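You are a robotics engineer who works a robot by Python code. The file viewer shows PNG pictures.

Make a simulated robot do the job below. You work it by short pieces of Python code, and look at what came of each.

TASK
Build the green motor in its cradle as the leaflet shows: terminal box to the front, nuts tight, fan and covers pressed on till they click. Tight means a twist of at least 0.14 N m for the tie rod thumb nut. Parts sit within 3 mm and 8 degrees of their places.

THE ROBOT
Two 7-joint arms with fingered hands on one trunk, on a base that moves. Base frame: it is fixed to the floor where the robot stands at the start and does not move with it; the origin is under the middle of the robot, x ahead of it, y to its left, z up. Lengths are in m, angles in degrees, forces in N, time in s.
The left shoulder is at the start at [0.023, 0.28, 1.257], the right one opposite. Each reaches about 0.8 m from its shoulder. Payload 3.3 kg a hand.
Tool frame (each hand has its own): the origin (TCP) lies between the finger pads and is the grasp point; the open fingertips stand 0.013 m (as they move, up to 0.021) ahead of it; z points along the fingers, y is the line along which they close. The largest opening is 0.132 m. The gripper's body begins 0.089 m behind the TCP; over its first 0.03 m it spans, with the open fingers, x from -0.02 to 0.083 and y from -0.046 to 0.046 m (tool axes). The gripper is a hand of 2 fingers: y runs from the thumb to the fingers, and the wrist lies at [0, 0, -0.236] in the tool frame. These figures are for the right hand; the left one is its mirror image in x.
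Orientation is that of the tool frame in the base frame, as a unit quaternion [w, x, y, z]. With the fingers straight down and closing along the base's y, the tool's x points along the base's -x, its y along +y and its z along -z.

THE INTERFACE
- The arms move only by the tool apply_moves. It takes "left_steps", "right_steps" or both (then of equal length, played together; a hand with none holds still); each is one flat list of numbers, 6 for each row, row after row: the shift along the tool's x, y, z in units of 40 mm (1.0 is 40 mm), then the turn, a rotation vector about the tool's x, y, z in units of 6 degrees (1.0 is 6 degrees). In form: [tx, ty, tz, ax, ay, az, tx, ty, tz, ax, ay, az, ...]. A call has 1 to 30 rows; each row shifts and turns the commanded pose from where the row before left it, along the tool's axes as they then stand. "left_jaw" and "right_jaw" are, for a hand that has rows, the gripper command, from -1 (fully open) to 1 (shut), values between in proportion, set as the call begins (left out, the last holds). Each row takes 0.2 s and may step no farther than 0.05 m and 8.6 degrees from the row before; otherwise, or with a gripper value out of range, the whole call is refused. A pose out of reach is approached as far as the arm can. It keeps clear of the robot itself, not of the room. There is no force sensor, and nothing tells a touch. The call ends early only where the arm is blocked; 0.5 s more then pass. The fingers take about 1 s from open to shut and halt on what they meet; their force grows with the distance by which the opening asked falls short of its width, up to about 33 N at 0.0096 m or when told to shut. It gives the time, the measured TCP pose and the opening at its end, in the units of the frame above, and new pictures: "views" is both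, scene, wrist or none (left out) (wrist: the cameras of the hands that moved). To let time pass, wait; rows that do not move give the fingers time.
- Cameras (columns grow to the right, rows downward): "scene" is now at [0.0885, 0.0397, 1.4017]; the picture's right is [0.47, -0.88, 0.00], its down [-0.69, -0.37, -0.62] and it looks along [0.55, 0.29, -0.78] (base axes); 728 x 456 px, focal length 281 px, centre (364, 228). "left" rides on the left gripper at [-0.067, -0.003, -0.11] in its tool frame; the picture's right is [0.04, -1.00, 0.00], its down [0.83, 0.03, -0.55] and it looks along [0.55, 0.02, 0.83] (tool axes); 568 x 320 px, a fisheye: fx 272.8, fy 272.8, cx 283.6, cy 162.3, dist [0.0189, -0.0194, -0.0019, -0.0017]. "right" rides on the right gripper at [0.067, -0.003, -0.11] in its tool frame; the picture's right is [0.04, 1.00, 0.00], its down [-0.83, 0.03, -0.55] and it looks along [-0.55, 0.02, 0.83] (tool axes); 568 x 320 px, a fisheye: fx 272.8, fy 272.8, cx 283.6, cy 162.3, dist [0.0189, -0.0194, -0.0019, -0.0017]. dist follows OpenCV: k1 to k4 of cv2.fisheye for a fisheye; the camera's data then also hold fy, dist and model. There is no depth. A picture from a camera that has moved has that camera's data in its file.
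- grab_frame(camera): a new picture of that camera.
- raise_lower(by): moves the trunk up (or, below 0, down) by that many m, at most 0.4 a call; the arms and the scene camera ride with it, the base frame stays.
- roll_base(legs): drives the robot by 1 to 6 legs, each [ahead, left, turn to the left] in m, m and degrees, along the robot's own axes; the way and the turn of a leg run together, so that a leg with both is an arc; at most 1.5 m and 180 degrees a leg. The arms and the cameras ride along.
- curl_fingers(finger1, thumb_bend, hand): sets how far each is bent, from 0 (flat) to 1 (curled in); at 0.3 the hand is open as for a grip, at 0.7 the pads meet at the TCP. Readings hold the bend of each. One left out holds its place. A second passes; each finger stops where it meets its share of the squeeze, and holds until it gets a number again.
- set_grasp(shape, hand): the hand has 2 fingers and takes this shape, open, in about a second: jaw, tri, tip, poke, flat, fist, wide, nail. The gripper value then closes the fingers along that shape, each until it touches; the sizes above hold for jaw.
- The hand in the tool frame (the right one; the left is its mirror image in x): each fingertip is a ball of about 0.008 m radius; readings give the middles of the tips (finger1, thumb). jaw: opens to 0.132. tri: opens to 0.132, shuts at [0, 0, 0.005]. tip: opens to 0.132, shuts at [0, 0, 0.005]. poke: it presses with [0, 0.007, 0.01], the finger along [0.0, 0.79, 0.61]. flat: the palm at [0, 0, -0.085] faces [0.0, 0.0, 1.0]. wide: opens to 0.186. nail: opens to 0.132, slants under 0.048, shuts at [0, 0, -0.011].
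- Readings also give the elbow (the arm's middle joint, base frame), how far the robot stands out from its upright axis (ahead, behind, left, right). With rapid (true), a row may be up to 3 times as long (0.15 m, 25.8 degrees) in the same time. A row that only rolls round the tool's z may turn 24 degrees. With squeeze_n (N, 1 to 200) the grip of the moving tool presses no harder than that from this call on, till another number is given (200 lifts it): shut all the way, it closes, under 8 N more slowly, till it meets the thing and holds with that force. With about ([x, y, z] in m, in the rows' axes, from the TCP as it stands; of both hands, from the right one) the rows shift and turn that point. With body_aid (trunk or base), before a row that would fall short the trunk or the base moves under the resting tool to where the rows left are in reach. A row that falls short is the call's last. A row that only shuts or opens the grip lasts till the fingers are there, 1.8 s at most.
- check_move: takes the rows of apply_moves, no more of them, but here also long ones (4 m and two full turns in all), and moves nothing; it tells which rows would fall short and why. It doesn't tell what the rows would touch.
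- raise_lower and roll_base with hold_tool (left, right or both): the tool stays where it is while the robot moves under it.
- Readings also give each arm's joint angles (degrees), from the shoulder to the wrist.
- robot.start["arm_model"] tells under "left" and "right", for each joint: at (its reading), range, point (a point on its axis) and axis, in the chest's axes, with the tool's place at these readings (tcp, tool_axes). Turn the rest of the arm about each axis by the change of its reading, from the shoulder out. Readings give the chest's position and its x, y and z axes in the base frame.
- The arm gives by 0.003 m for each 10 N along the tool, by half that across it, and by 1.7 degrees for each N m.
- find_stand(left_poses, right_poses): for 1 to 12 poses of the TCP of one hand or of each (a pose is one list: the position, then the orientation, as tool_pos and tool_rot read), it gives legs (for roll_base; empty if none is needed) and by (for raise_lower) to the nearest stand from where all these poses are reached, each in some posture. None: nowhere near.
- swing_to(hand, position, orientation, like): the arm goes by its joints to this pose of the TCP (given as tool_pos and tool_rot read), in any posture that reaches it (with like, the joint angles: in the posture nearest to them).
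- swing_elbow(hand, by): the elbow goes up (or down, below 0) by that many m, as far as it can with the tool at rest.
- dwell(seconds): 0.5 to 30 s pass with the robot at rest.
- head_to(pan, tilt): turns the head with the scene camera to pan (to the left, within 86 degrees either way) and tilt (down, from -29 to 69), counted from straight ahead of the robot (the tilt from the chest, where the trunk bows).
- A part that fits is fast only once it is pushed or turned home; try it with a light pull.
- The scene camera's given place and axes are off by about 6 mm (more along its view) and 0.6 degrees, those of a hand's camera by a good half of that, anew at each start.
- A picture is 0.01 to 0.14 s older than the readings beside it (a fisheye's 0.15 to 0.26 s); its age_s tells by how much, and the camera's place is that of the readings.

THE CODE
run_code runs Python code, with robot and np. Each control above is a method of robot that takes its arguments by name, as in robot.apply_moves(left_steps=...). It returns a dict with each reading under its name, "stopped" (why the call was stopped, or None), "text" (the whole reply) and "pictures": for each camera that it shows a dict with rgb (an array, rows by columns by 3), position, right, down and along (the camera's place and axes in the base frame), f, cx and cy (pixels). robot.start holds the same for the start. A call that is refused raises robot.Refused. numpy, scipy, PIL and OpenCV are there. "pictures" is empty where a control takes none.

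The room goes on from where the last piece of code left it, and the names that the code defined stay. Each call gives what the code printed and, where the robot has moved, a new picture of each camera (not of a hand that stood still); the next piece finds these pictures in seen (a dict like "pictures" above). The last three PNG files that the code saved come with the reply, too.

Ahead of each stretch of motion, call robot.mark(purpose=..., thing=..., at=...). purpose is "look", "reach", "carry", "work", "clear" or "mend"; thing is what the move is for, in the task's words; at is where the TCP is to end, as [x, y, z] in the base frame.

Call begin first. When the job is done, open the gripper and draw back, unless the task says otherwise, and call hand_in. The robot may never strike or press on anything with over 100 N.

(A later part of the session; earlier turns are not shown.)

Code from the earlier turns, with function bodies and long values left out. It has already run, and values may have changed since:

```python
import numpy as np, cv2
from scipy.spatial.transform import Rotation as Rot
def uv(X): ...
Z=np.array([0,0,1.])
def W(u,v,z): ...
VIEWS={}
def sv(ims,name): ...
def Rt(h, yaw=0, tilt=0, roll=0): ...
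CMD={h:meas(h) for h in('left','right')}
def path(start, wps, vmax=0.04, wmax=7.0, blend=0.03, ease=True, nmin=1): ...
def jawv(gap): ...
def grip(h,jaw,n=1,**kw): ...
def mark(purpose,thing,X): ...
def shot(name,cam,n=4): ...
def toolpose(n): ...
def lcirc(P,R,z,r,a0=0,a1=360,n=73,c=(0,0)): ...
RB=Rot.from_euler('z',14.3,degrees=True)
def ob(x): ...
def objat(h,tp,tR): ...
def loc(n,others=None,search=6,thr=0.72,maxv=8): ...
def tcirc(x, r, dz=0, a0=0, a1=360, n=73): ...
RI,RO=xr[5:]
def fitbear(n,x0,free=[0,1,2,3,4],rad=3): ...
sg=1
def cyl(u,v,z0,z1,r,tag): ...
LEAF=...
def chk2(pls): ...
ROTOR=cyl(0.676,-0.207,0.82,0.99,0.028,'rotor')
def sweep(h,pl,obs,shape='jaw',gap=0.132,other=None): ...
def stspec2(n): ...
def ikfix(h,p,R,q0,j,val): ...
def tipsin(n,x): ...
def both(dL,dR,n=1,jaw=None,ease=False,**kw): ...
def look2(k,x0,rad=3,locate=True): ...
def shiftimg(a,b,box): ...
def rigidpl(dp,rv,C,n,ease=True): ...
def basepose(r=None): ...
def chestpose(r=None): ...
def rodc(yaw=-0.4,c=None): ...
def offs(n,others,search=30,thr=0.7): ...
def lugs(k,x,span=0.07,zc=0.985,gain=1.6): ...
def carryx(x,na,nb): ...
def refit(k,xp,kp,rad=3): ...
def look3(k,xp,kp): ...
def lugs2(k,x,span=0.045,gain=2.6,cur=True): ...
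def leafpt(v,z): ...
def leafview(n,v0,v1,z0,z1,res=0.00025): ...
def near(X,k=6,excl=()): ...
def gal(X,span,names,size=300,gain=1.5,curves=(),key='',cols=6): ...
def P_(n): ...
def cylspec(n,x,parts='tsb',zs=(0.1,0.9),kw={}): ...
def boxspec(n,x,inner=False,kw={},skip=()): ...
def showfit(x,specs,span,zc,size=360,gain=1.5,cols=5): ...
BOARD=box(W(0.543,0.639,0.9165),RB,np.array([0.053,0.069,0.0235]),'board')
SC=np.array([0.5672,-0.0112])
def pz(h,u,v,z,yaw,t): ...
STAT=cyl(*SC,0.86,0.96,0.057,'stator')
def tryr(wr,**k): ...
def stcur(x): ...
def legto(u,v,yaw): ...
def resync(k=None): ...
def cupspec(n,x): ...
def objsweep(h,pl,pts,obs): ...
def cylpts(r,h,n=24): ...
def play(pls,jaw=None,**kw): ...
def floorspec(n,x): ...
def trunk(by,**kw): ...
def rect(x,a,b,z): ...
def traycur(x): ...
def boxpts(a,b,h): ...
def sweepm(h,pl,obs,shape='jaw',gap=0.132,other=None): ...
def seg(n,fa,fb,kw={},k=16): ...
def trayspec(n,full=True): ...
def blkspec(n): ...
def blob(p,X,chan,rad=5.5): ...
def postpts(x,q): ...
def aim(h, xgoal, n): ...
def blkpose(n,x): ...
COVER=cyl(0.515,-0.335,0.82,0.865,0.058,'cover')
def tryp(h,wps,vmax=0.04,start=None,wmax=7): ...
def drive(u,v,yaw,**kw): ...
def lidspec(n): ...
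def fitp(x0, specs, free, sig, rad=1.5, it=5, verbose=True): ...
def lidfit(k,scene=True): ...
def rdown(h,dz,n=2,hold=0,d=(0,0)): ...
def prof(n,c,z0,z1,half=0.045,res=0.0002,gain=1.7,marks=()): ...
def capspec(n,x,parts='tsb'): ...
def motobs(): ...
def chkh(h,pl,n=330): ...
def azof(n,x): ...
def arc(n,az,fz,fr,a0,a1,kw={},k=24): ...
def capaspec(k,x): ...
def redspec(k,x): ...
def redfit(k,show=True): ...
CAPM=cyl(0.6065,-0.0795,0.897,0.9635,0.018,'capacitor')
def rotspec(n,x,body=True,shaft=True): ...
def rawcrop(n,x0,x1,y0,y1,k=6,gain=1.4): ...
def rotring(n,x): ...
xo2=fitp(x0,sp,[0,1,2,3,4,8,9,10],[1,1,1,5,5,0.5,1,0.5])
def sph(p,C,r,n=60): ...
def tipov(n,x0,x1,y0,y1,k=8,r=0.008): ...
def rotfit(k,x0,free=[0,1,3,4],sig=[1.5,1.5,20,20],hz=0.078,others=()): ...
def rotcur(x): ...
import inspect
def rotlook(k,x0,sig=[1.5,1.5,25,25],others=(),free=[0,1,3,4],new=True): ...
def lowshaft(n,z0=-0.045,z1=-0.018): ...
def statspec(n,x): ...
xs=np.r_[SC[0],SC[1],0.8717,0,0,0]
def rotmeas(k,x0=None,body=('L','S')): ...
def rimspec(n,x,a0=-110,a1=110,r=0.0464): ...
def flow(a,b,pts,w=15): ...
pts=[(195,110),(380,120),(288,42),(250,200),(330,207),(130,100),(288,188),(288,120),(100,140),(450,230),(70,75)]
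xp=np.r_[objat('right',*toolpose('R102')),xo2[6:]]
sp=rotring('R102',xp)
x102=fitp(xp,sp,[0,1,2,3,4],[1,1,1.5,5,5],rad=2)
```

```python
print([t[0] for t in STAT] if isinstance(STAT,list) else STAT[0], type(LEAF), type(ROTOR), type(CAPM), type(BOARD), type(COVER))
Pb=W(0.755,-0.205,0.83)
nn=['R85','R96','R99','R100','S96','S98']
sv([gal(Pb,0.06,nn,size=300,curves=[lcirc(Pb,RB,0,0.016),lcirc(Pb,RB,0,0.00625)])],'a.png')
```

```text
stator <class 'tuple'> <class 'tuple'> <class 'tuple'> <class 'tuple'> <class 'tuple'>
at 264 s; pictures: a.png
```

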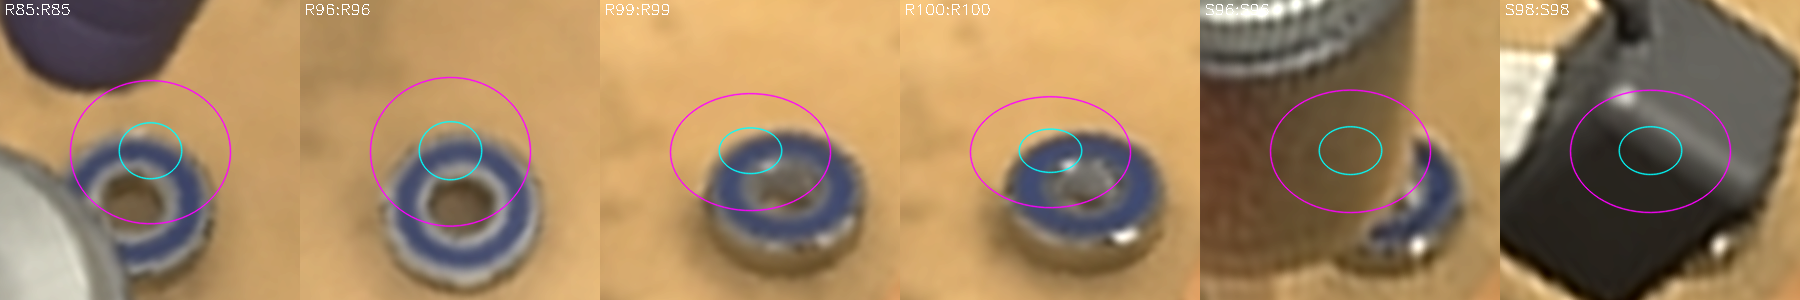

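```python
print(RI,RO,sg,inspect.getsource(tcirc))
def bearspec(n): return [(n,lambda x:lcirc(*ob(x),0.010,RI,0,360,30),dict(ch=[-1,0,1],sign=sg)),(n,lambda x:lcirc(*ob(x),0.010,RO,0,360,36),dict(ch=[-1,0,1],sign=-sg))]
xb0=np.r_[0.745,-0.208,0.82,0,0,0]
sp=sum([bearspec(n) for n in ['R96','R97','R98','R99','R100']],[])
xb=fitp(xb0,sp,[0,1,2],[3,3,1],rad=2.5,it=7)
sv([showfit(xb,sp,0.05,0.01,size=300)],'a.png')
```

```text
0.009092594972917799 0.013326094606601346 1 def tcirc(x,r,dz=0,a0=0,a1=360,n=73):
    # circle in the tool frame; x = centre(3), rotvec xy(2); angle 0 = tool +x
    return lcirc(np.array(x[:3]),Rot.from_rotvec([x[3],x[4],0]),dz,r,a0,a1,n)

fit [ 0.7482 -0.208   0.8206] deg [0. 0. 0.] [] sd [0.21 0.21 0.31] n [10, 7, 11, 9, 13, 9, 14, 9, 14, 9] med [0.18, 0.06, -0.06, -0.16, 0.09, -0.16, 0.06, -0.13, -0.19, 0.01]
at 264 s; pictures: a.png
```

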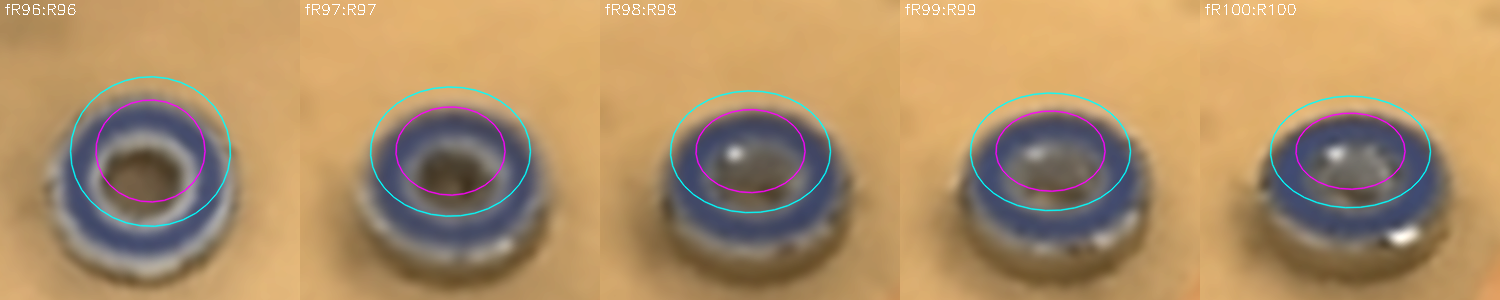

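```python
xb0=np.r_[0.7435,-0.2055,0.82,0,0,0]
xb=fitp(xb0,sp,[0,1,2],[3,3,1],rad=1.8,it=7)
sv([showfit(xb,sp,0.05,0.01,size=300)],'a.png')
```

```text
fit [ 0.7435 -0.2055  0.82  ] deg [0. 0. 0.] [] sd [3. 3. 1.] n [0, 0, 0, 0, 0, 0, 0, 0, 0, 0] med [None, None, None, None, None, None, None, None, None, None]
at 264 s; pictures: a.png
```

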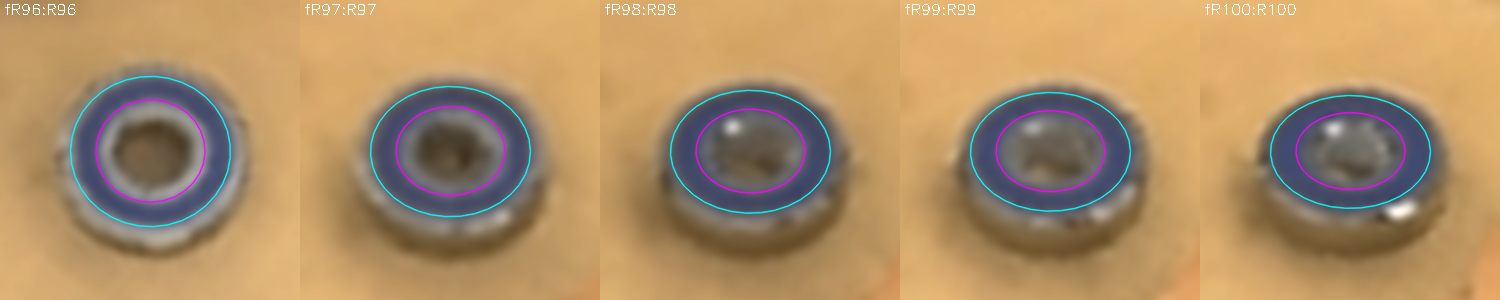

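```python
def bearspec(n): return [(n,lambda x:lcirc(*ob(x),0.010,RI,0,360,30),dict(ch=[-1,0,1],sign=-sg)),(n,lambda x:lcirc(*ob(x),0.010,RO,0,360,36),dict(ch=[-1,0,1],sign=sg))]
sp=sum([bearspec(n) for n in ['R96','R97','R98','R99','R100']],[])
xb=fitp(xb0,sp,[0,1,2],[3,3,1],rad=1.8,it=5)
SHAFT=cyl(SC[0],SC[1],0.94,1.003,0.006,'shaft'); STAND=cyl(0.676,-0.207,0.82,0.858,0.019,'stand'); STAND2=cyl(0.676,-0.207,0.82,0.825,0.035,'standfoot')
p0,R0=CMD['right']; Rb=Rt('right',45,0)
tp,tR=toolpose('R102')
w1=(tp+Z*0.052,Rb); g=(W(xb[0],xb[1],0.846),Rb)
wps=[w1,(W(0.64,-0.10,1.02),Rb),(W(xb[0]-0.01,xb[1]+0.005,0.91),Rb),g]
pl=path(CMD['right'],wps,vmax=0.04,blend=0.025); ok=chkh('right',pl)
sweepm('right',pl[1:],motobs()+[SHAFT,STAND,STAND2,LEAF],'jaw',0.045); print([np.round(uv(p),3).tolist() for p,_ in pl])
```

```text
fit [ 0.7438 -0.2059  0.8205] deg [0. 0. 0.] [] sd [0.28 0.19 0.39] n [29, 29, 26, 30, 21, 29, 26, 26, 29, 23] med [-0.47, 0.48, -0.58, 0.36, -0.32, 0.37, -0.4, 0.36, -0.73, 0.16]
12 every row is in reach
right clearance mm [('shaft', (4.3, 'distal', 1)), ('stator', (8.1, 'distal', 0)), ('standfoot', (14.1, 'distal', 10)), ('stand', (18.1, 'DIP', 10)), ('rod120', (22.9, 'middle', 0))]
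[[0.57, -0.011, 0.989], [0.574, -0.017, 1.02], [0.595, -0.044, 1.023], [0.619, -0.074, 1.021], [0.642, -0.102, 1.014], [0.663, -0.125, 0.993], [0.684, -0.147, 0.968], [0.705, -0.169, 0.944], [0.725, -0.191, 0.92], [0.737, -0.203, 0.888], [0.742, -0.205, 0.859], [0.744, -0.206, 0.846]]
at 264 s; pictures: scene
```

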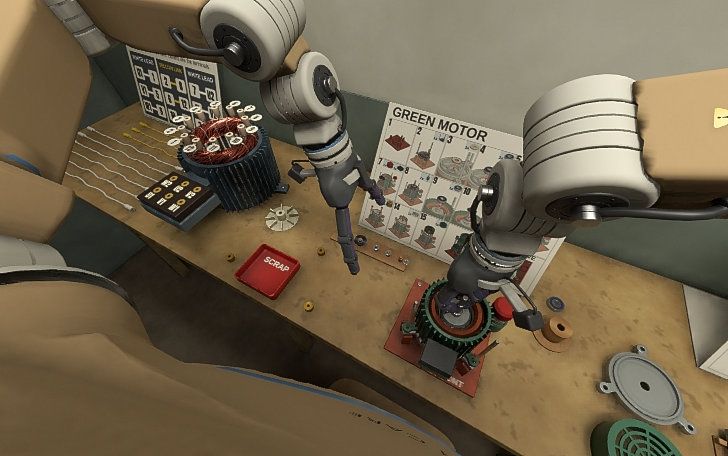

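```python
p0,R0=CMD['right']
mark('clear','rotor',tp+Z*0.055)
play({'right':[(p0+Z*0.002,R0),(p0+Z*0.003,R0)]},{'right':jawv(0.045)})
wps=[(tp+Z*0.062,Rb),(W(0.64,-0.10,1.025),Rb),(W(xb[0]-0.006,xb[1]+0.003,0.91),Rb),g]
pl=path(CMD['right'],wps,vmax=0.04,blend=0.02)
if chkh('right',pl) and sweepm('right',pl,motobs()+[SHAFT,STAND,STAND2,LEAF],'jaw',0.045)>7:
    mark('reach','second bearing',W(xb[0],xb[1],0.833))
    play({'right':pl+[pl[-1]]})
    shot('R103','right',8); loc('R103'); shot('L103','left',10); loc('L103'); shot('S103','scene',8); loc('S103')
    sp=bearspec('R103'); xb1=fitp(xb,sp,[0,1,2],[3,3,1],rad=3,it=5)
    tp,tR=toolpose('R103'); print('bearing top centre in tool',np.round(tR.inv().apply(W(xb1[0],xb1[1],xb1[2]+0.01)-tp)*1e3,2))
    P,R=ob(x102); cv=[lcirc(P,R,0.057,0.0218),lcirc(P,R,0.1132,0.0042),lcirc(P,R,0.066,0.0087),lcirc(P,R,0.091,0.00575)]
    sv([showfit(xb1,sp,0.08,0.01,size=500,cols=1),gal(W(SC[0],SC[1],0.965),0.13,['L103','S103'],size=500,curves=cv)],'a.png')
```

```text
right t 265.1 stop None uvz [ 0.5689 -0.0124  0.9732] ytr [45.03 -0.24 -0.27] err mm [-1.5 -1.5  0.4] deg [ 0.08 -0.22  0.05] gap 0.0455 tips [[0.0001, 0.0309, 0.0052], [0.0, -0.0313, 0.0052]] q [114.3, -11.0, -111.8, 95.6, -61.2, 20.6, 62.4]
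12 every row is in reach
right clearance mm [('stator', (3.6, 'distal', 0)), ('shaft', (12.7, 'distal', 1)), ('standfoot', (14.1, 'distal', 11)), ('stand', (18.1, 'DIP', 11)), ('rod120', (20.0, 'middle', 0))]
at 265 s; pictures: scene, right
```

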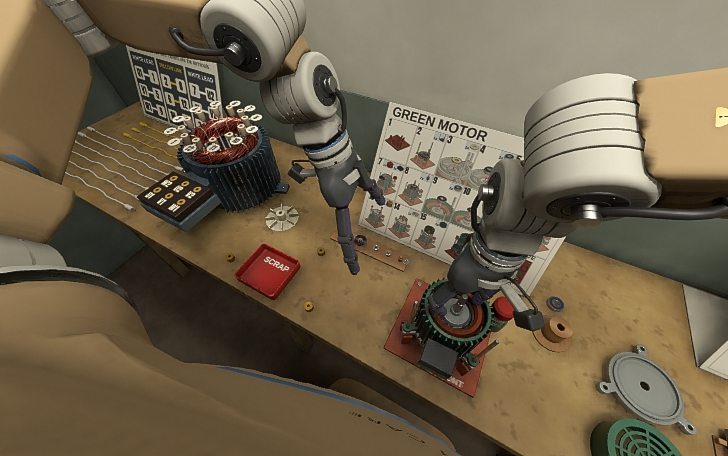

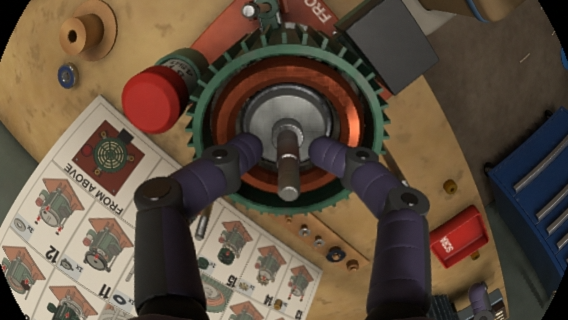

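```python
shot('R103','right',8); loc('R103')
sp=rotring('R103',x102); xr=fitp(x102,sp,[0,1,2,3,4],[1,1,1.5,10,10],rad=2); fitp(xs,rimspec('R103',xs),[0,1],[1,1],rad=1.5)
mark('reach','second bearing',W(xb[0],xb[1],0.833))
play({'right':pl+[pl[-1]]})
shot('R104','right',8); loc('R104'); shot('L104','left',10); loc('L104'); shot('S104','scene',8); loc('S104')
sp=bearspec('R104'); xb1=fitp(xb,sp,[0,1,2],[3,3,1],rad=3,it=5)
tp,tR=toolpose('R104'); print('bearing top centre in tool',np.round(tR.inv().apply(W(xb1[0],xb1[1],xb1[2]+0.01)-tp)*1e3,2))
P,R=ob(xr); cv=[lcirc(P,R,0.057,0.0218),lcirc(P,R,0.1132,0.0042),lcirc(P,R,0.066,0.0087),lcirc(P,R,0.091,0.00575)]
sv([showfit(xb1,sp,0.08,0.01,size=500,cols=1),gal(W(SC[0],SC[1],0.965),0.13,['L104','S104'],size=500,curves=cv)],'a.png')
```

```text
R103 matches [('S61', 269), ('S77', 267), ('S55', 256), ('S52', 253), ('S58', 252), ('S56', 252), ('R102', 245), ('R101', 245)]
S52 R103 80 0.37 | S55 R103 80 0.42 | S56 R103 80 0.32 | S58 R103 80 0.32 | S61 R103 80 0.34 | S77 R103 80 0.36 | R101 R103 80 0.14 | R102 R103 80 0.12 | 
R103 [-0.3  0.5  0.7] [0.02 0.06 0.02] | 
tool [ 0.5692 -0.0117  0.9731] [45.09 -0.26 -0.33]
fit [ 0.5674 -0.0113  0.8899] deg [-0.26  0.35 -0.09] [0.0265 0.05   0.0218 0.1132 0.0038] sd [0.22 0.24 0.52 4.38 3.98] n [32, 23] med [-0.04, -0.04]
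fit [ 0.5664 -0.0116  0.8717] deg [0. 0. 0.] [] sd [0.13 0.09] n [24] med [0.13]
right t 268.7 stop None uvz [ 0.7434 -0.2055  0.8458] ytr [45.03  0.16 -0.04] err mm [-0.4  0.4 -0.2] deg [-0.04 -0.16 -0.03] gap 0.0454 tips [[0.0001, 0.0309, 0.0052], [0.0, -0.0313, 0.0052]] q [90.6, 5.7, -126.8, 54.2, -58.4, 20.2, 9.4]
R104 matches [('S55', 147), ('S52', 145), ('S21', 139), ('R21', 139), ('S98', 135), ('S96', 135), ('S56', 134), ('S8', 132)]
S8 R104 80 0.40 | S21 R104 80 0.33 | R21 R104 80 0.37 | S52 R104 80 0.28 | S55 R104 80 0.33 | S56 R104 80 0.28 | S96 R104 80 0.21 | S98 R104 80 0.23 | 
R104 [-0.5 -0.2  0.1] [-0.04 -0.   -0.03] | 
tool [ 0.7433 -0.2052  0.8455] [45.08  0.17  0.02]
L104 matches [('L98', 114), ('L95', 113), ('L97', 112), ('L96', 110), ('L92', 107), ('L88', 105), ('L89', 102), ('L85', 98)]
L85 L104 80 0.30 | L88 L104 80 0.25 | L89 L104 80 0.23 | L92 L104 80 0.23 | L95 L104 80 0.23 | L96 L104 80 0.11 | L97 L104 80 0.13 | L98 L104 80 0.13 | 
L104 [ 0.4 -0.  -1.5] [-0.18  0.04  0.14] | 
tool [0.6001 0.1677 1.0213] [-79.86  19.81   0.11]
S104 matches [('S98', 692), ('S96', 691), ('S97', 673), ('S77', 551), ('S61', 545), ('S88', 539), ('S85', 538), ('S95', 513)]
S61 S104 80 0.17 | S77 S104 80 0.18 | S85 S104 80 0.23 | S88 S104 80 0.17 | S95 S104 80 0.19 | S96 S104 80 0.12 | S97 S104 80 0.13 | S98 S104 80 0.16 | 
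S104 [0.1 0.  0.2] [-0.02 -0.01  0.01] | 
fit [ 0.743  -0.2063  0.8205] deg [0. 0. 0.] [] sd [0.21 0.21 0.55] n [30, 32] med [-0.2, 0.2]
bearing top centre in tool [ 1.   -0.52 15.03]
at 269 s; pictures: scene, right, a.png
```

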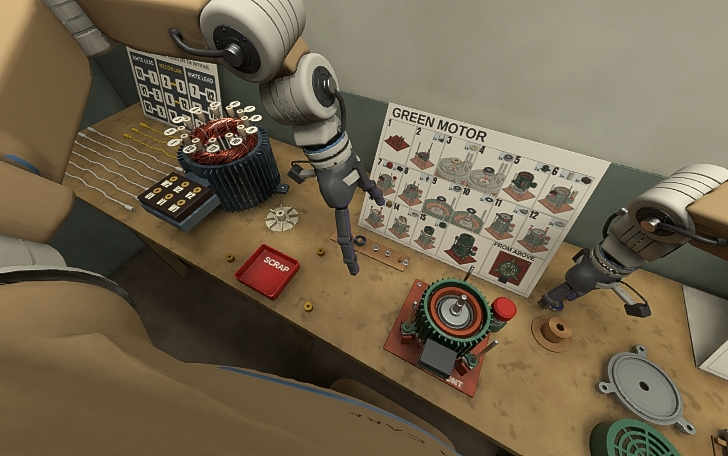

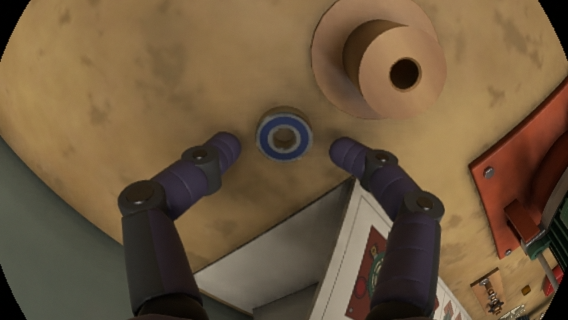

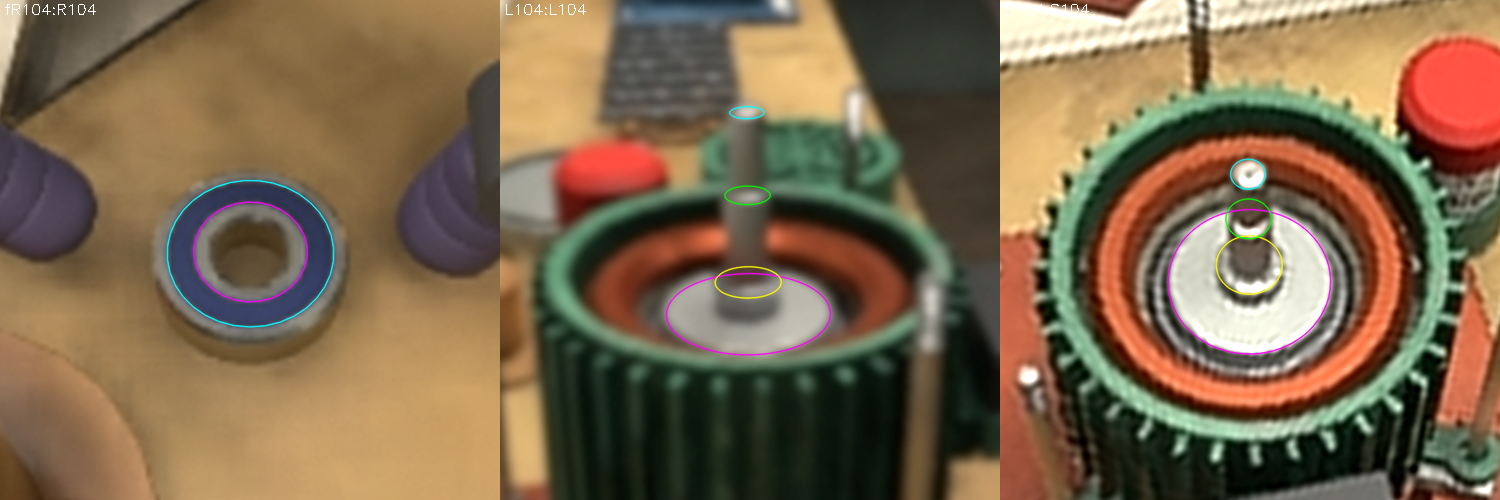

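```python
p0,R0=CMD['right']; D=R0.apply([0.0007,-0.0003,0.0122])
play({'right':[(p0+D*s,R0) for s in (0.5,0.9,1)]},{'right':jawv(0.040)})
grip('right',1,1,squeeze_n=6)
shot('R105','right',6); loc('R105')
xt=fitbear('R105',[0.0003,0,0.003,0,0])
p0,R0=CMD['right']
mark('carry','second bearing',W(SC[0],SC[1],0.97))
play({'right':[(p0+Z*dz,R0) for dz in (0.006,0.016,0.03)]})
shot('R106','right',8); xt=fitbear('R106',xt)
sv([tipov('R105',215,355,90,230,k=4),tipov('R106',215,355,90,230,k=4)],'a.png')
```

```text
right t 269.8 stop None uvz [ 0.7437 -0.2064  0.8338] ytr [45.03  0.16 -0.04] err mm [0.2 0.2 0. ] deg [-0.04 -0.16 -0.03] gap 0.0399 tips [[-0.0003, 0.0277, 0.0051], [-0.0004, -0.0276, 0.0046]] q [88.9, 5.1, -127.5, 52.2, -57.4, 20.3, 8.8]
right t 271.0 stop None uvz [ 0.7437 -0.2064  0.8336] ytr [45.03  0.1   0.06] err mm [ 0.2  0.2 -0.2] deg [ 0.06 -0.1  -0.03] gap 0.0301 tips [[-0.0006, 0.0208, 0.0053], [-0.0007, -0.023, 0.0036]] q [88.9, 5.1, -127.5, 52.2, -57.4, 20.2, 8.8]
R105 matches [('R104', 196), ('S55', 142), ('S52', 141), ('S21', 140), ('R21', 137), ('S8', 133), ('R8', 132), ('S98', 130)]
R8 R105 80 0.44 | S8 R105 80 0.45 | S21 R105 80 0.36 | R21 R105 80 0.40 | S52 R105 80 0.34 | S55 R105 80 0.34 | S98 R105 80 0.32 | R104 R105 80 0.29 | 
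R105 [ 0.5 -0.6  0.2] [0.05 0.08 0.07] | 
tool [ 0.7432 -0.2063  0.8338] [45.09  0.08 -0.03]
fit [-0.0002 -0.0004  0.0038  0.0001 -0.0141] n [73, 70] mad [0.19, 0.15]
[ 0.0082 -0.809 ]
right t 272.0 stop None uvz [ 0.7443 -0.2057  0.8638] ytr [45.03  0.16 -0.04] err mm [0.7 0.9 0. ] deg [-0.04 -0.16 -0.03] gap 0.0302 tips [[-0.0006, 0.0208, 0.0053], [0.0004, -0.0227, 0.0039]] q [91.7, 7.2, -122.3, 55.2, -62.8, 18.3, 7.3]
fit [-0.0004 -0.0003  0.0042 -0.0208 -0.028 ] n [73, 69] mad [0.2, 0.13]
[-1.1894 -1.6047]
at 272 s; pictures: scene, right, a.png
```

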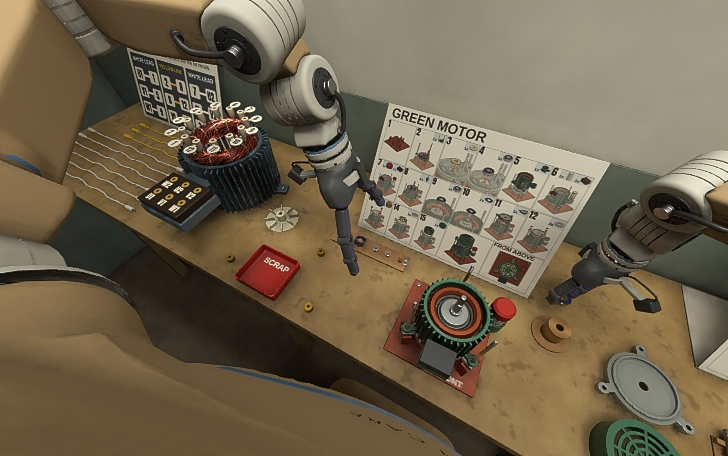

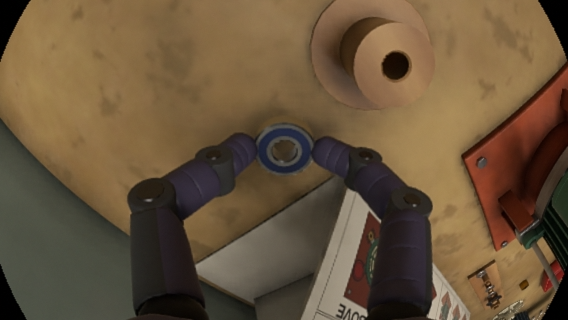

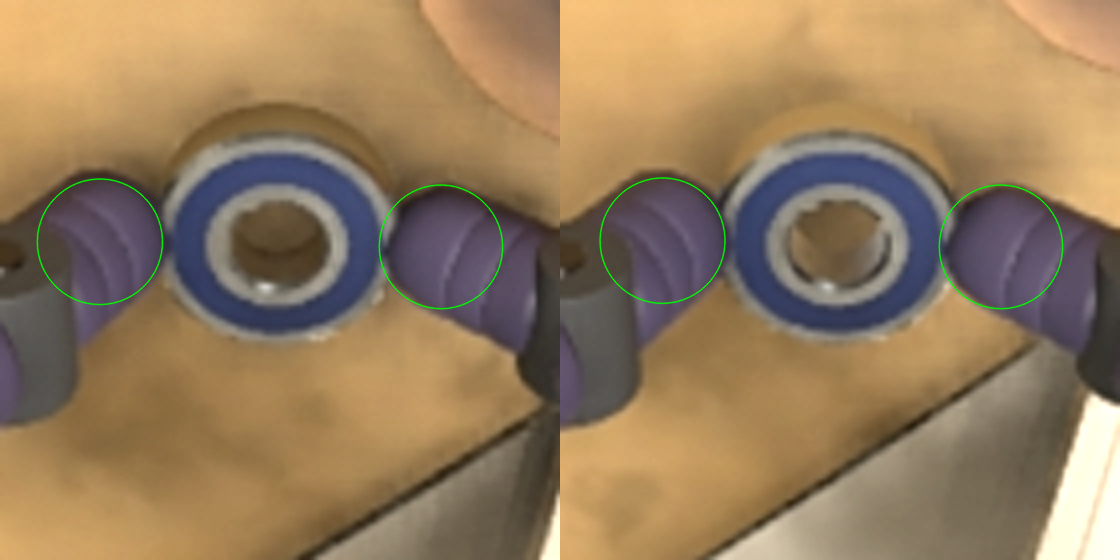

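```python
P,R=ob(xr); top=P+R.apply([0,0,0.1132]); print(uv(top))
Rb=Rt('right',45,0)
g=top+Z*0.0075-Rb.apply([xt[0],xt[1],xt[2]+0.010])
wps=[(W(0.725,-0.19,0.93),Rb),(W(0.63,-0.085,1.035),Rb),(g+Z*0.012,Rb),(g,Rb)]
pl=path(CMD['right'],wps,vmax=0.035,blend=0.02)
if chkh('right',pl) and sweepm('right',pl,motobs()+[SHAFT,STAND,STAND2,LEAF],'jaw',0.03)>7:
    play({'right':pl+[pl[-1]]})
    shot('R107','right',8); loc('R107'); shot('L107','left',10); loc('L107'); shot('S107','scene',8); loc('S107')
    xt=fitbear('R107',xt); tp,tR=toolpose('R107')
    Pb=tp+tR.apply(xt[:3]); Rbb=tR*Rot.from_rotvec([xt[3],xt[4],0]); print('bottom centre',uv(Pb+Rbb.apply([0,0,0.01])),'axis',uv(Rbb.apply([0,0,-1])))
    cv=[lcirc(P,R,0.1132,0.0042),lcirc(P,R,0.066,0.0087),lcirc(P,R,0.091,0.00575),lcirc(Pb,Rbb,0,0.016),lcirc(Pb,Rbb,0.01,0.016)]
    sv([gal(top,0.08,['R107','L107','S107'],size=520,curves=cv)],'a.png')
```

```text
[ 0.5681 -0.0108  1.0031]
12 every row is in reach
right clearance mm [('shaft', (15.0, 'distal', 11)), ('stand', (25.6, 'distal', 0)), ('standfoot', (32.9, 'distal', 0)), ('capacitor', (33.1, 'distal', 6)), ('leaflet', (39.3, 'distal', 0))]
right t 275.8 stop None uvz [ 0.567  -0.0109  1.0238] ytr [45.03  0.16 -0.04] err mm [-0.6 -0.  -1. ] deg [-0.04 -0.16 -0.03] gap 0.0302 tips [[-0.0006, 0.0208, 0.0053], [0.0004, -0.0227, 0.0039]] q [119.1, -9.1, -104.8, 96.0, -67.4, 25.5, 61.7]
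R107 matches [('S77', 424), ('S55', 420), ('S61', 402), ('S58', 382), ('S56', 382), ('S52', 373), ('R98', 318), ('S57', 303)]
S52 R107 80 0.42 | S55 R107 80 0.39 | S56 R107 80 0.38 | S57 R107 80 0.37 | S58 R107 80 0.45 | S61 R107 80 0.39 | S77 R107 80 0.41 | R98 R107 80 0.18 | 
R107 [ 1.2  0.5 -0.5] [ 0.1   0.01 -0.04] | 
tool [ 0.5659 -0.0103  1.025 ] [45.12  0.07  0.  ]
L107 matches [('L98', 116), ('L104', 116), ('L95', 115), ('L97', 110), ('L92', 109), ('L96', 108), ('L88', 107), ('L89', 105)]
L88 L107 80 0.22 | L89 L107 80 0.22 | L92 L107 80 0.18 | L95 L107 80 0.19 | L96 L107 80 0.11 | L97 L107 80 0.12 | L98 L107 80 0.10 | L104 L107 80 0.13 | 
L107 [ 0.  -0.1 -1.4] [-0.18  0.07  0.17] | 
tool [0.5999 0.1679 1.0212] [-79.87  19.82   0.15]
S107 matches [('S98', 814), ('S96', 753), ('S97', 733), ('S104', 702), ('S77', 670), ('S61', 638), ('S55', 626), ('S88', 590)]
S55 S107 80 0.22 | S61 S107 80 0.15 | S77 S107 80 0.13 | S88 S107 80 0.18 | S96 S107 80 0.15 | S97 S107 80 0.12 | S98 S107 80 0.10 | S104 S107 80 0.13 | 
S107 [0.  0.2 0.1] [-0.   -0.01  0.  ] | 
fit [-0.0005 -0.0003  0.0043 -0.0153  0.0051] n [73, 55] mad [0.16, 0.11]
[-0.8788  0.2911]
bottom centre [ 0.5664 -0.0101  1.0107] axis [ 0.0136 -0.0081  0.9999]
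at 276 s; pictures: scene, right, a.png
```

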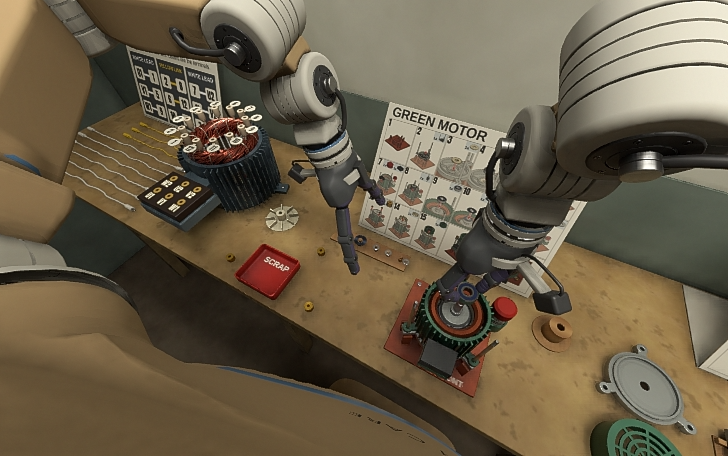

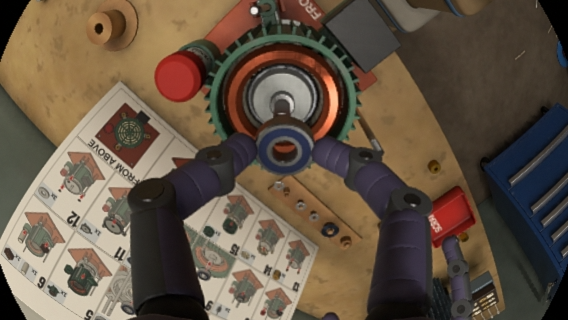

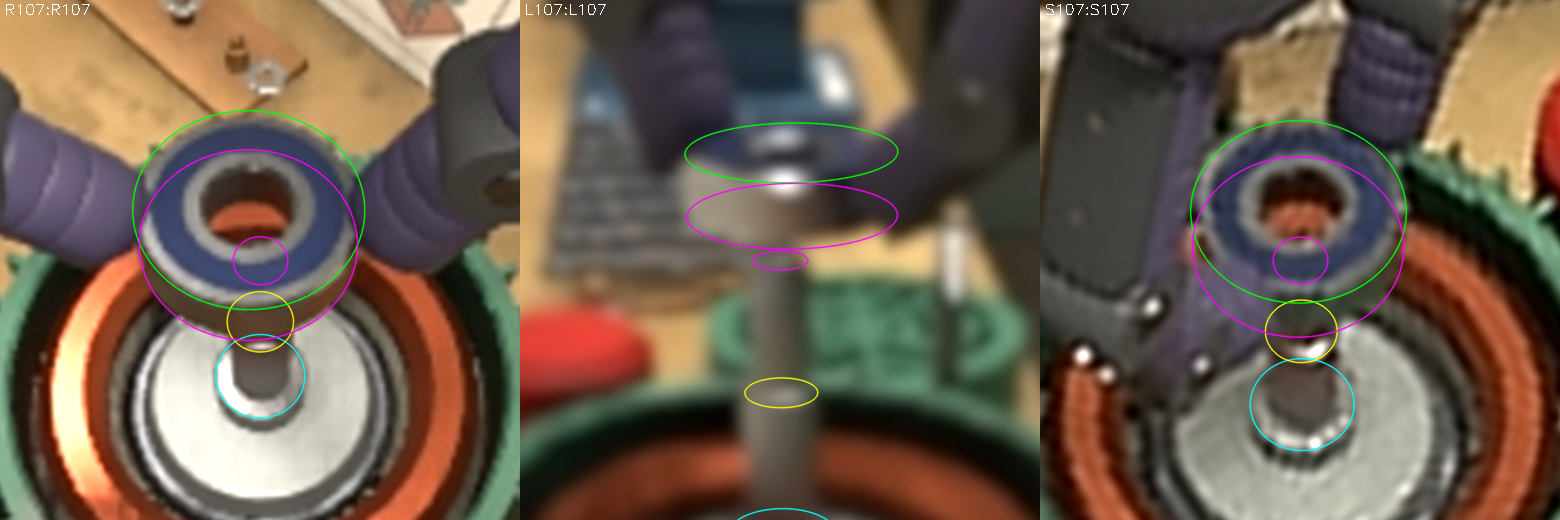

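```python
p0,R0=CMD['right']
play({'right':[(p0+W(0.0013,-0.0006,-dz),R0) for dz in (0.002,0.006,0.013,0.021,0.026)]})
shot('R108','right',8); loc('R108'); shot('L108','left',10); loc('L108')
xt=fitbear('R108',xt); tp,tR=toolpose('R108')
Pb=tp+tR.apply(xt[:3]); Rbb=tR*Rot.from_rotvec([xt[3],xt[4],0]); print('bottom centre',uv(Pb+Rbb.apply([0,0,0.01])),'axis',uv(Rbb.apply([0,0,-1])))
sp=rotring('R108',xr); xr2=fitp(xr,sp,[0,1,3,4],[1,1,5,5],rad=1.5); P,R=ob(xr2); print('step',uv(P+R.apply([0,0,0.091])))
cv=[lcirc(P,R,0.1132,0.0042),lcirc(P,R,0.066,0.0087),lcirc(P,R,0.091,0.00575),lcirc(Pb,Rbb,0,0.016),lcirc(Pb,Rbb,0.0,0.00625)]
sv([gal(Pb,0.07,['R108','L108'],size=520,curves=cv),gal(Pb,0.04,['R108'],size=520)],'a.png')
```

```text
right t 277.3 stop None uvz [ 0.5688 -0.0125  0.9992] ytr [45.03 -0.    0.  ] err mm [-0.  -1.1  0.4] deg [ 0.    0.   -0.03] gap 0.0302 tips [[-0.0006, 0.0208, 0.0053], [0.0004, -0.0227, 0.0039]] q [115.7, -9.6, -107.0, 96.0, -66.1, 22.0, 61.7]
R108 matches [('S77', 364), ('S61', 348), ('S55', 346), ('S56', 330), ('S58', 327), ('S52', 317), ('S57', 309), ('R107', 306)]
S52 R108 80 0.40 | S55 R108 80 0.47 | S56 R108 80 0.40 | S57 R108 80 0.49 | S58 R108 80 0.38 | S61 R108 80 0.45 | S77 R108 80 0.34 | R107 R108 80 0.20 | 
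R108 [ 1.   0.2 -1.1] [ 0.02 -0.01 -0.02] | 
tool [ 0.568  -0.0115  0.9999] [45.13 -0.02 -0.02]
L108 matches [('L107', 121), ('L98', 118), ('L104', 116), ('L95', 114), ('L97', 111), ('L96', 110), ('L92', 109), ('L88', 107)]
L88 L108 80 0.23 | L92 L108 80 0.21 | L95 L108 80 0.23 | L96 L108 80 0.14 | L97 L108 80 0.12 | L98 L108 80 0.12 | L104 L108 80 0.14 | L107 L108 80 0.11 | 
L108 [ 0.1 -0.  -1.5] [-0.17  0.07  0.18] | 
tool [0.5999 0.168  1.0212] [-79.88  19.81   0.16]
fit [-0.0007 -0.0003  0.0045 -0.0123 -0.009 ] n [73, 73] mad [0.19, 0.17]
[-0.7061 -0.5176]
bottom centre [ 0.5686 -0.0111  0.9854] axis [ 0.0028 -0.0151  0.9999]
fit [ 0.5674 -0.0114  0.8899] deg [-0.22  0.36 -0.09] [0.0265 0.05   0.0218 0.1132 0.0038] sd [0.2  0.23 2.62 2.26] n [39, 22] med [-0.02, -0.36]
step [ 0.568  -0.0111  0.9809]
at 277 s; pictures: scene, right, a.png
```

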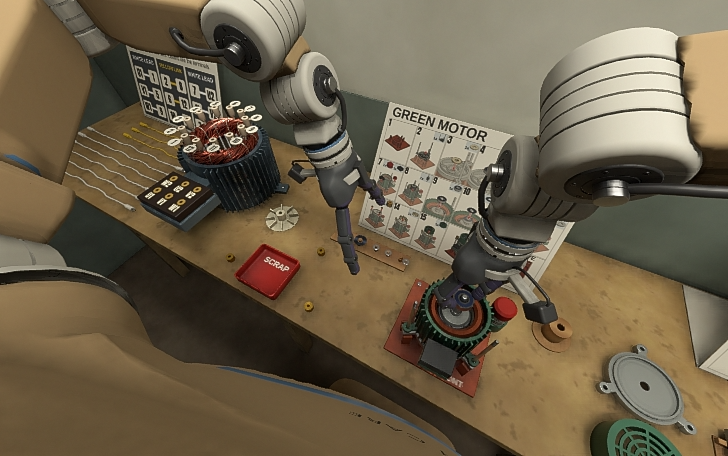

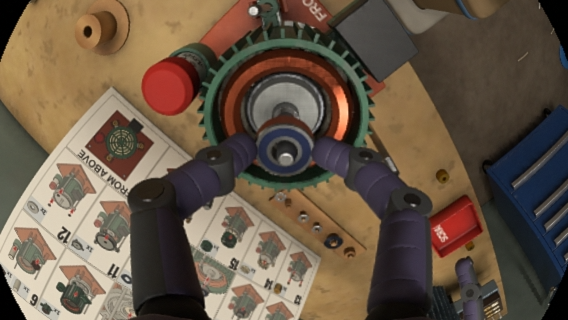

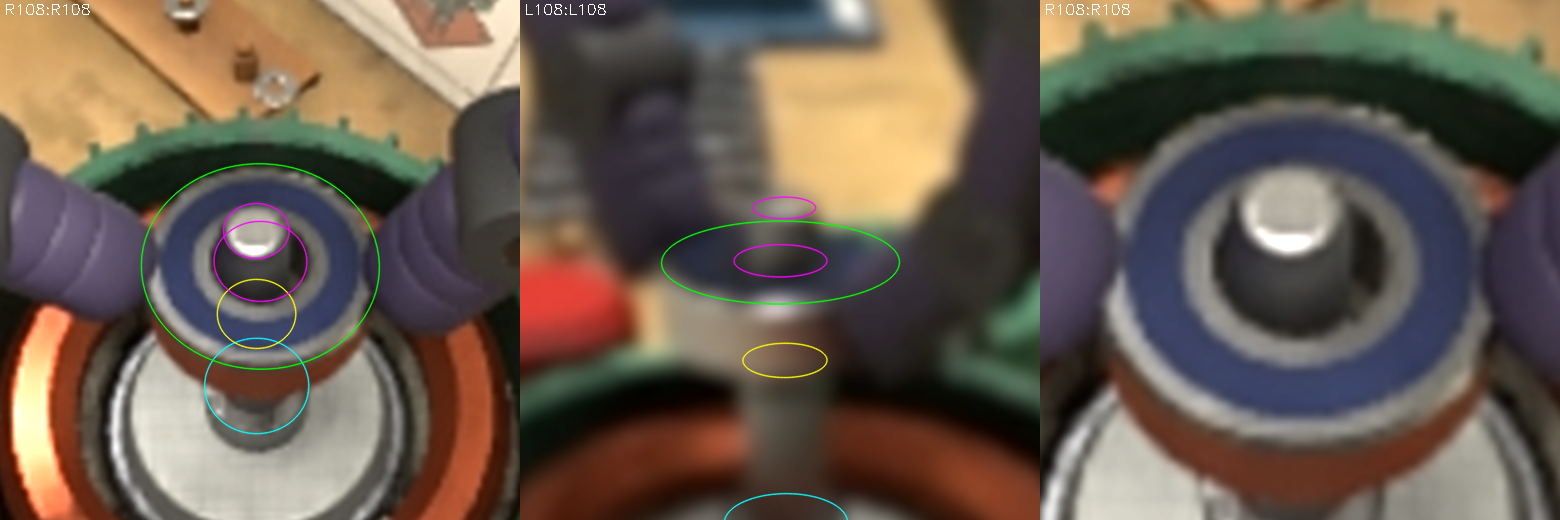

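```python
p0,R0=CMD['right']
play({'right':[(p0+W(-0.0006,0.0004,-dz),R0) for dz in (0.002,0.005,0.008,0.011)]})
shot('R109','right',8); loc('R109')
xt=fitbear('R109',xt); tp,tR=toolpose('R109')
Pb=tp+tR.apply(xt[:3]); Rbb=tR*Rot.from_rotvec([xt[3],xt[4],0]); print('bottom centre',uv(Pb+Rbb.apply([0,0,0.01])),'axis',uv(Rbb.apply([0,0,-1])))
cv=[lcirc(P,R,0.1132,0.0042),lcirc(P,R,0.066,0.0087),lcirc(P,R,0.091,0.00575),lcirc(Pb,Rbb,0,0.016),lcirc(Pb,Rbb,0.0,0.00625)]
sv([gal(Pb,0.07,['R109'],size=520,curves=cv),gal(Pb,0.04,['R109'],size=520)],'a.png')
```

```text
right t 278.4 stop None uvz [ 0.569  -0.0098  0.9863] ytr [45.03 -0.    0.  ] err mm [ 0.7  1.2 -1.5] deg [ 0.    0.   -0.03] gap 0.0302 tips [[-0.0006, 0.0208, 0.0053], [0.0004, -0.0227, 0.0039]] q [114.1, -10.1, -107.9, 95.8, -65.6, 20.4, 61.8]
R109 matches [('R108', 270), ('S57', 267), ('R99', 236), ('R107', 236), ('S77', 229), ('S61', 223), ('S52', 218), ('R101', 218)]
S52 R109 80 0.30 | S57 R109 80 0.39 | S61 R109 80 0.28 | S77 R109 80 0.28 | R99 R109 80 0.15 | R101 R109 80 0.15 | R107 R109 80 0.16 | R108 R109 80 0.17 | 
R109 [-0.2  0.2 -3.2] [-0.01  0.04  0.02] | 
tool [ 0.5674 -0.0115  0.9902] [45.12  0.03 -0.02]
fit [-0.0008 -0.0003  0.0047 -0.0244 -0.0206] n [61, 51] mad [0.12, 0.18]
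[-1.3988 -1.1825]
bottom centre [ 0.5681 -0.0108  0.9755] axis [ 0.0026 -0.0324  0.9995]
at 278 s; pictures: scene, right, a.png
```

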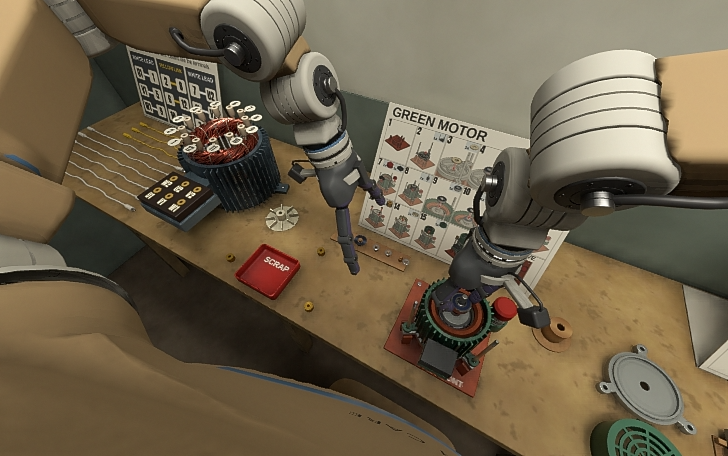

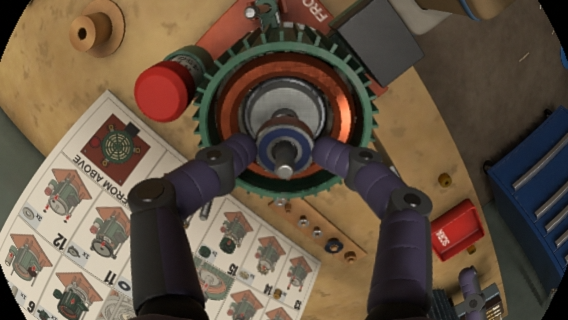

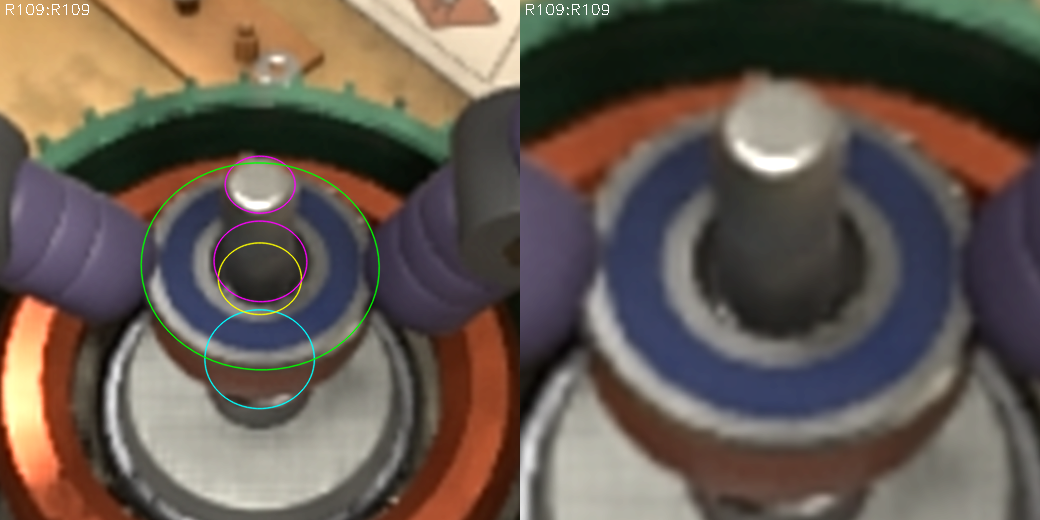

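```python
p0,R0=CMD['right']
play({'right':[(p0+W(-0.0002,-0.0002,-dz),R0) for dz in (0.004,0.010,0.016,0.019,0.021)]})
shot('R110','right',8); loc('R110')
xt=fitbear('R110',xt); tp,tR=toolpose('R110')
Pb=tp+tR.apply(xt[:3]); Rbb=tR*Rot.from_rotvec([xt[3],xt[4],0]); print('bottom centre',uv(Pb+Rbb.apply([0,0,0.01])),'axis',uv(Rbb.apply([0,0,-1])))
cv=[lcirc(P,R,0.1132,0.0042),lcirc(P,R,0.057,0.0218),lcirc(P,R,0.091,0.00575),lcirc(Pb,Rbb,0,0.016),lcirc(Pb,Rbb,0.0,0.00625)]
sv([gal(Pb,0.09,['R110'],size=520,curves=cv),gal(Pb,0.06,['R110'],size=520)],'a.png')
sv([gal(W(0.6875,0.2326,0.835),0.07,near(W(0.6875,0.2326,0.835),6),size=300)],'b.png')
```

```text
right t 279.7 stop None uvz [ 0.5679 -0.0111  0.9677] ytr [45.03  0.16 -0.04] err mm [-0.1  0.1  0.9] deg [-0.04 -0.16 -0.03] gap 0.0302 tips [[-0.0006, 0.0208, 0.0053], [0.0004, -0.0227, 0.0039]] q [111.5, -10.6, -109.6, 95.6, -64.6, 17.7, 61.8]
R110 matches [('S61', 254), ('S77', 252), ('R103', 242), ('S55', 241), ('S56', 239), ('S58', 238), ('S52', 237), ('R108', 232)]
S52 R110 80 0.34 | S55 R110 80 0.41 | S56 R110 80 0.40 | S58 R110 80 0.38 | S61 R110 80 0.37 | S77 R110 80 0.34 | R103 R110 80 0.16 | R108 R110 80 0.14 | 
R110 [ 0.5  1.1 -1.6] [ 0.1  -0.01 -0.05] | 
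tool [ 0.5674 -0.0111  0.9696] [45.09  0.11  0.03]
fit [-0.0005 -0.0001  0.003   0.0092 -0.0188] n [58, 61] mad [0.15, 0.16]
[ 0.5249 -1.0759]
bottom centre [ 0.568  -0.0108  0.9566] axis [-0.0214 -0.0078  0.9997]
Traceback (most recent call last):
  File "code213", line 8, in <module>
    sv([gal(W(0.6875,0.2326,0.835),0.07,near(W(0.6875,0.2326,0.835),6),size=300)],'b.png')
        ~~~^^^^^^^^^^^^^^^^^^^^^^^^^^^^^^^^^^^^^^^^^^^^^^^^^^^^^^^^^^^^^^^^^^^^^
  File "code107", line 11, in gal
    ims=[vv(key+n,n,X,span,size=size,gain=gain,curves=curves) for n in names]
            ~~~^~
TypeError: can only concatenate str (not "tuple") to str
at 280 s; pictures: scene, right, a.png
```

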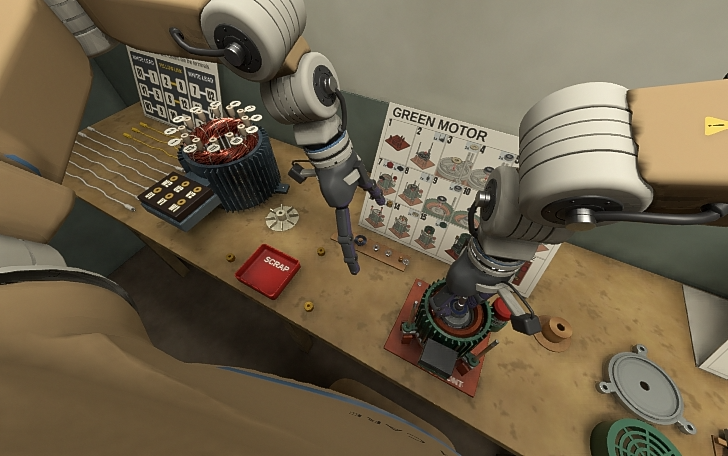

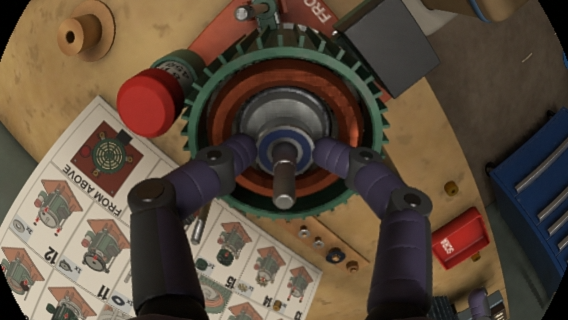

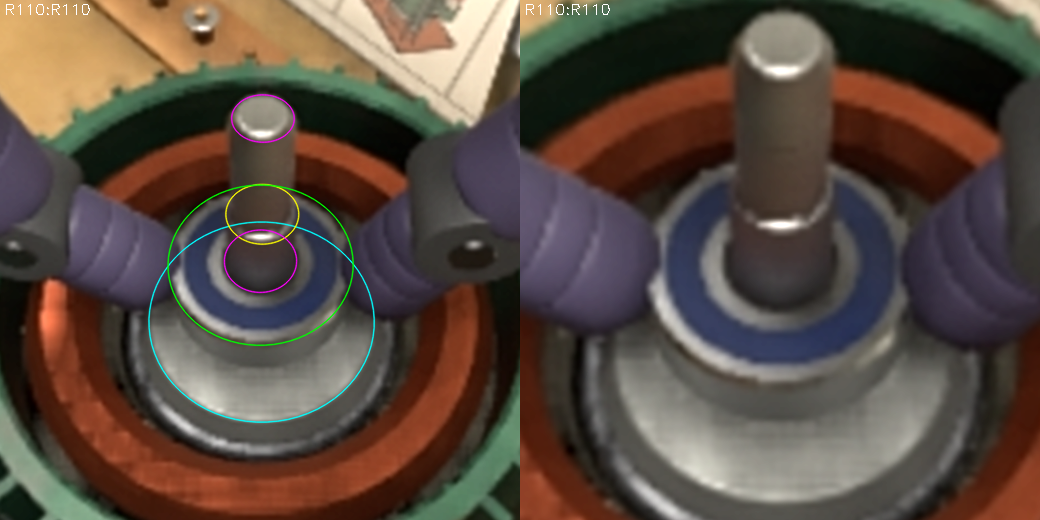

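```python
Xw=W(0.6875,0.2326,0.835)
nw=near(Xw,8); print(nw)
sv([gal(Xw,0.07,[n[-1] if isinstance(n[-1],str) else n[0] for n in nw],size=380,cols=4)],'a.png')
Xs=W(0.65,-0.36,0.83); ns=near(Xs,8); print(ns)
sv([gal(Xs,0.2,[n[-1] if isinstance(n[-1],str) else n[0] for n in ns],size=420,cols=4)],'b.png')
```

```text
[(0.154, 'L11'), (0.158, 'L16'), (0.168, 'L17'), (0.178, 'L12'), (0.181, 'L10'), (0.236, 'L54'), (0.24, 'L53'), (0.262, 'L60')]
[(0.22, 'R69'), (0.223, 'R68'), (0.314, 'R56'), (0.314, 'R57'), (0.314, 'R58'), (0.314, 'R61'), (0.314, 'R62'), (0.314, 'R63')]
at 280 s; pictures: a.png, b.png
```

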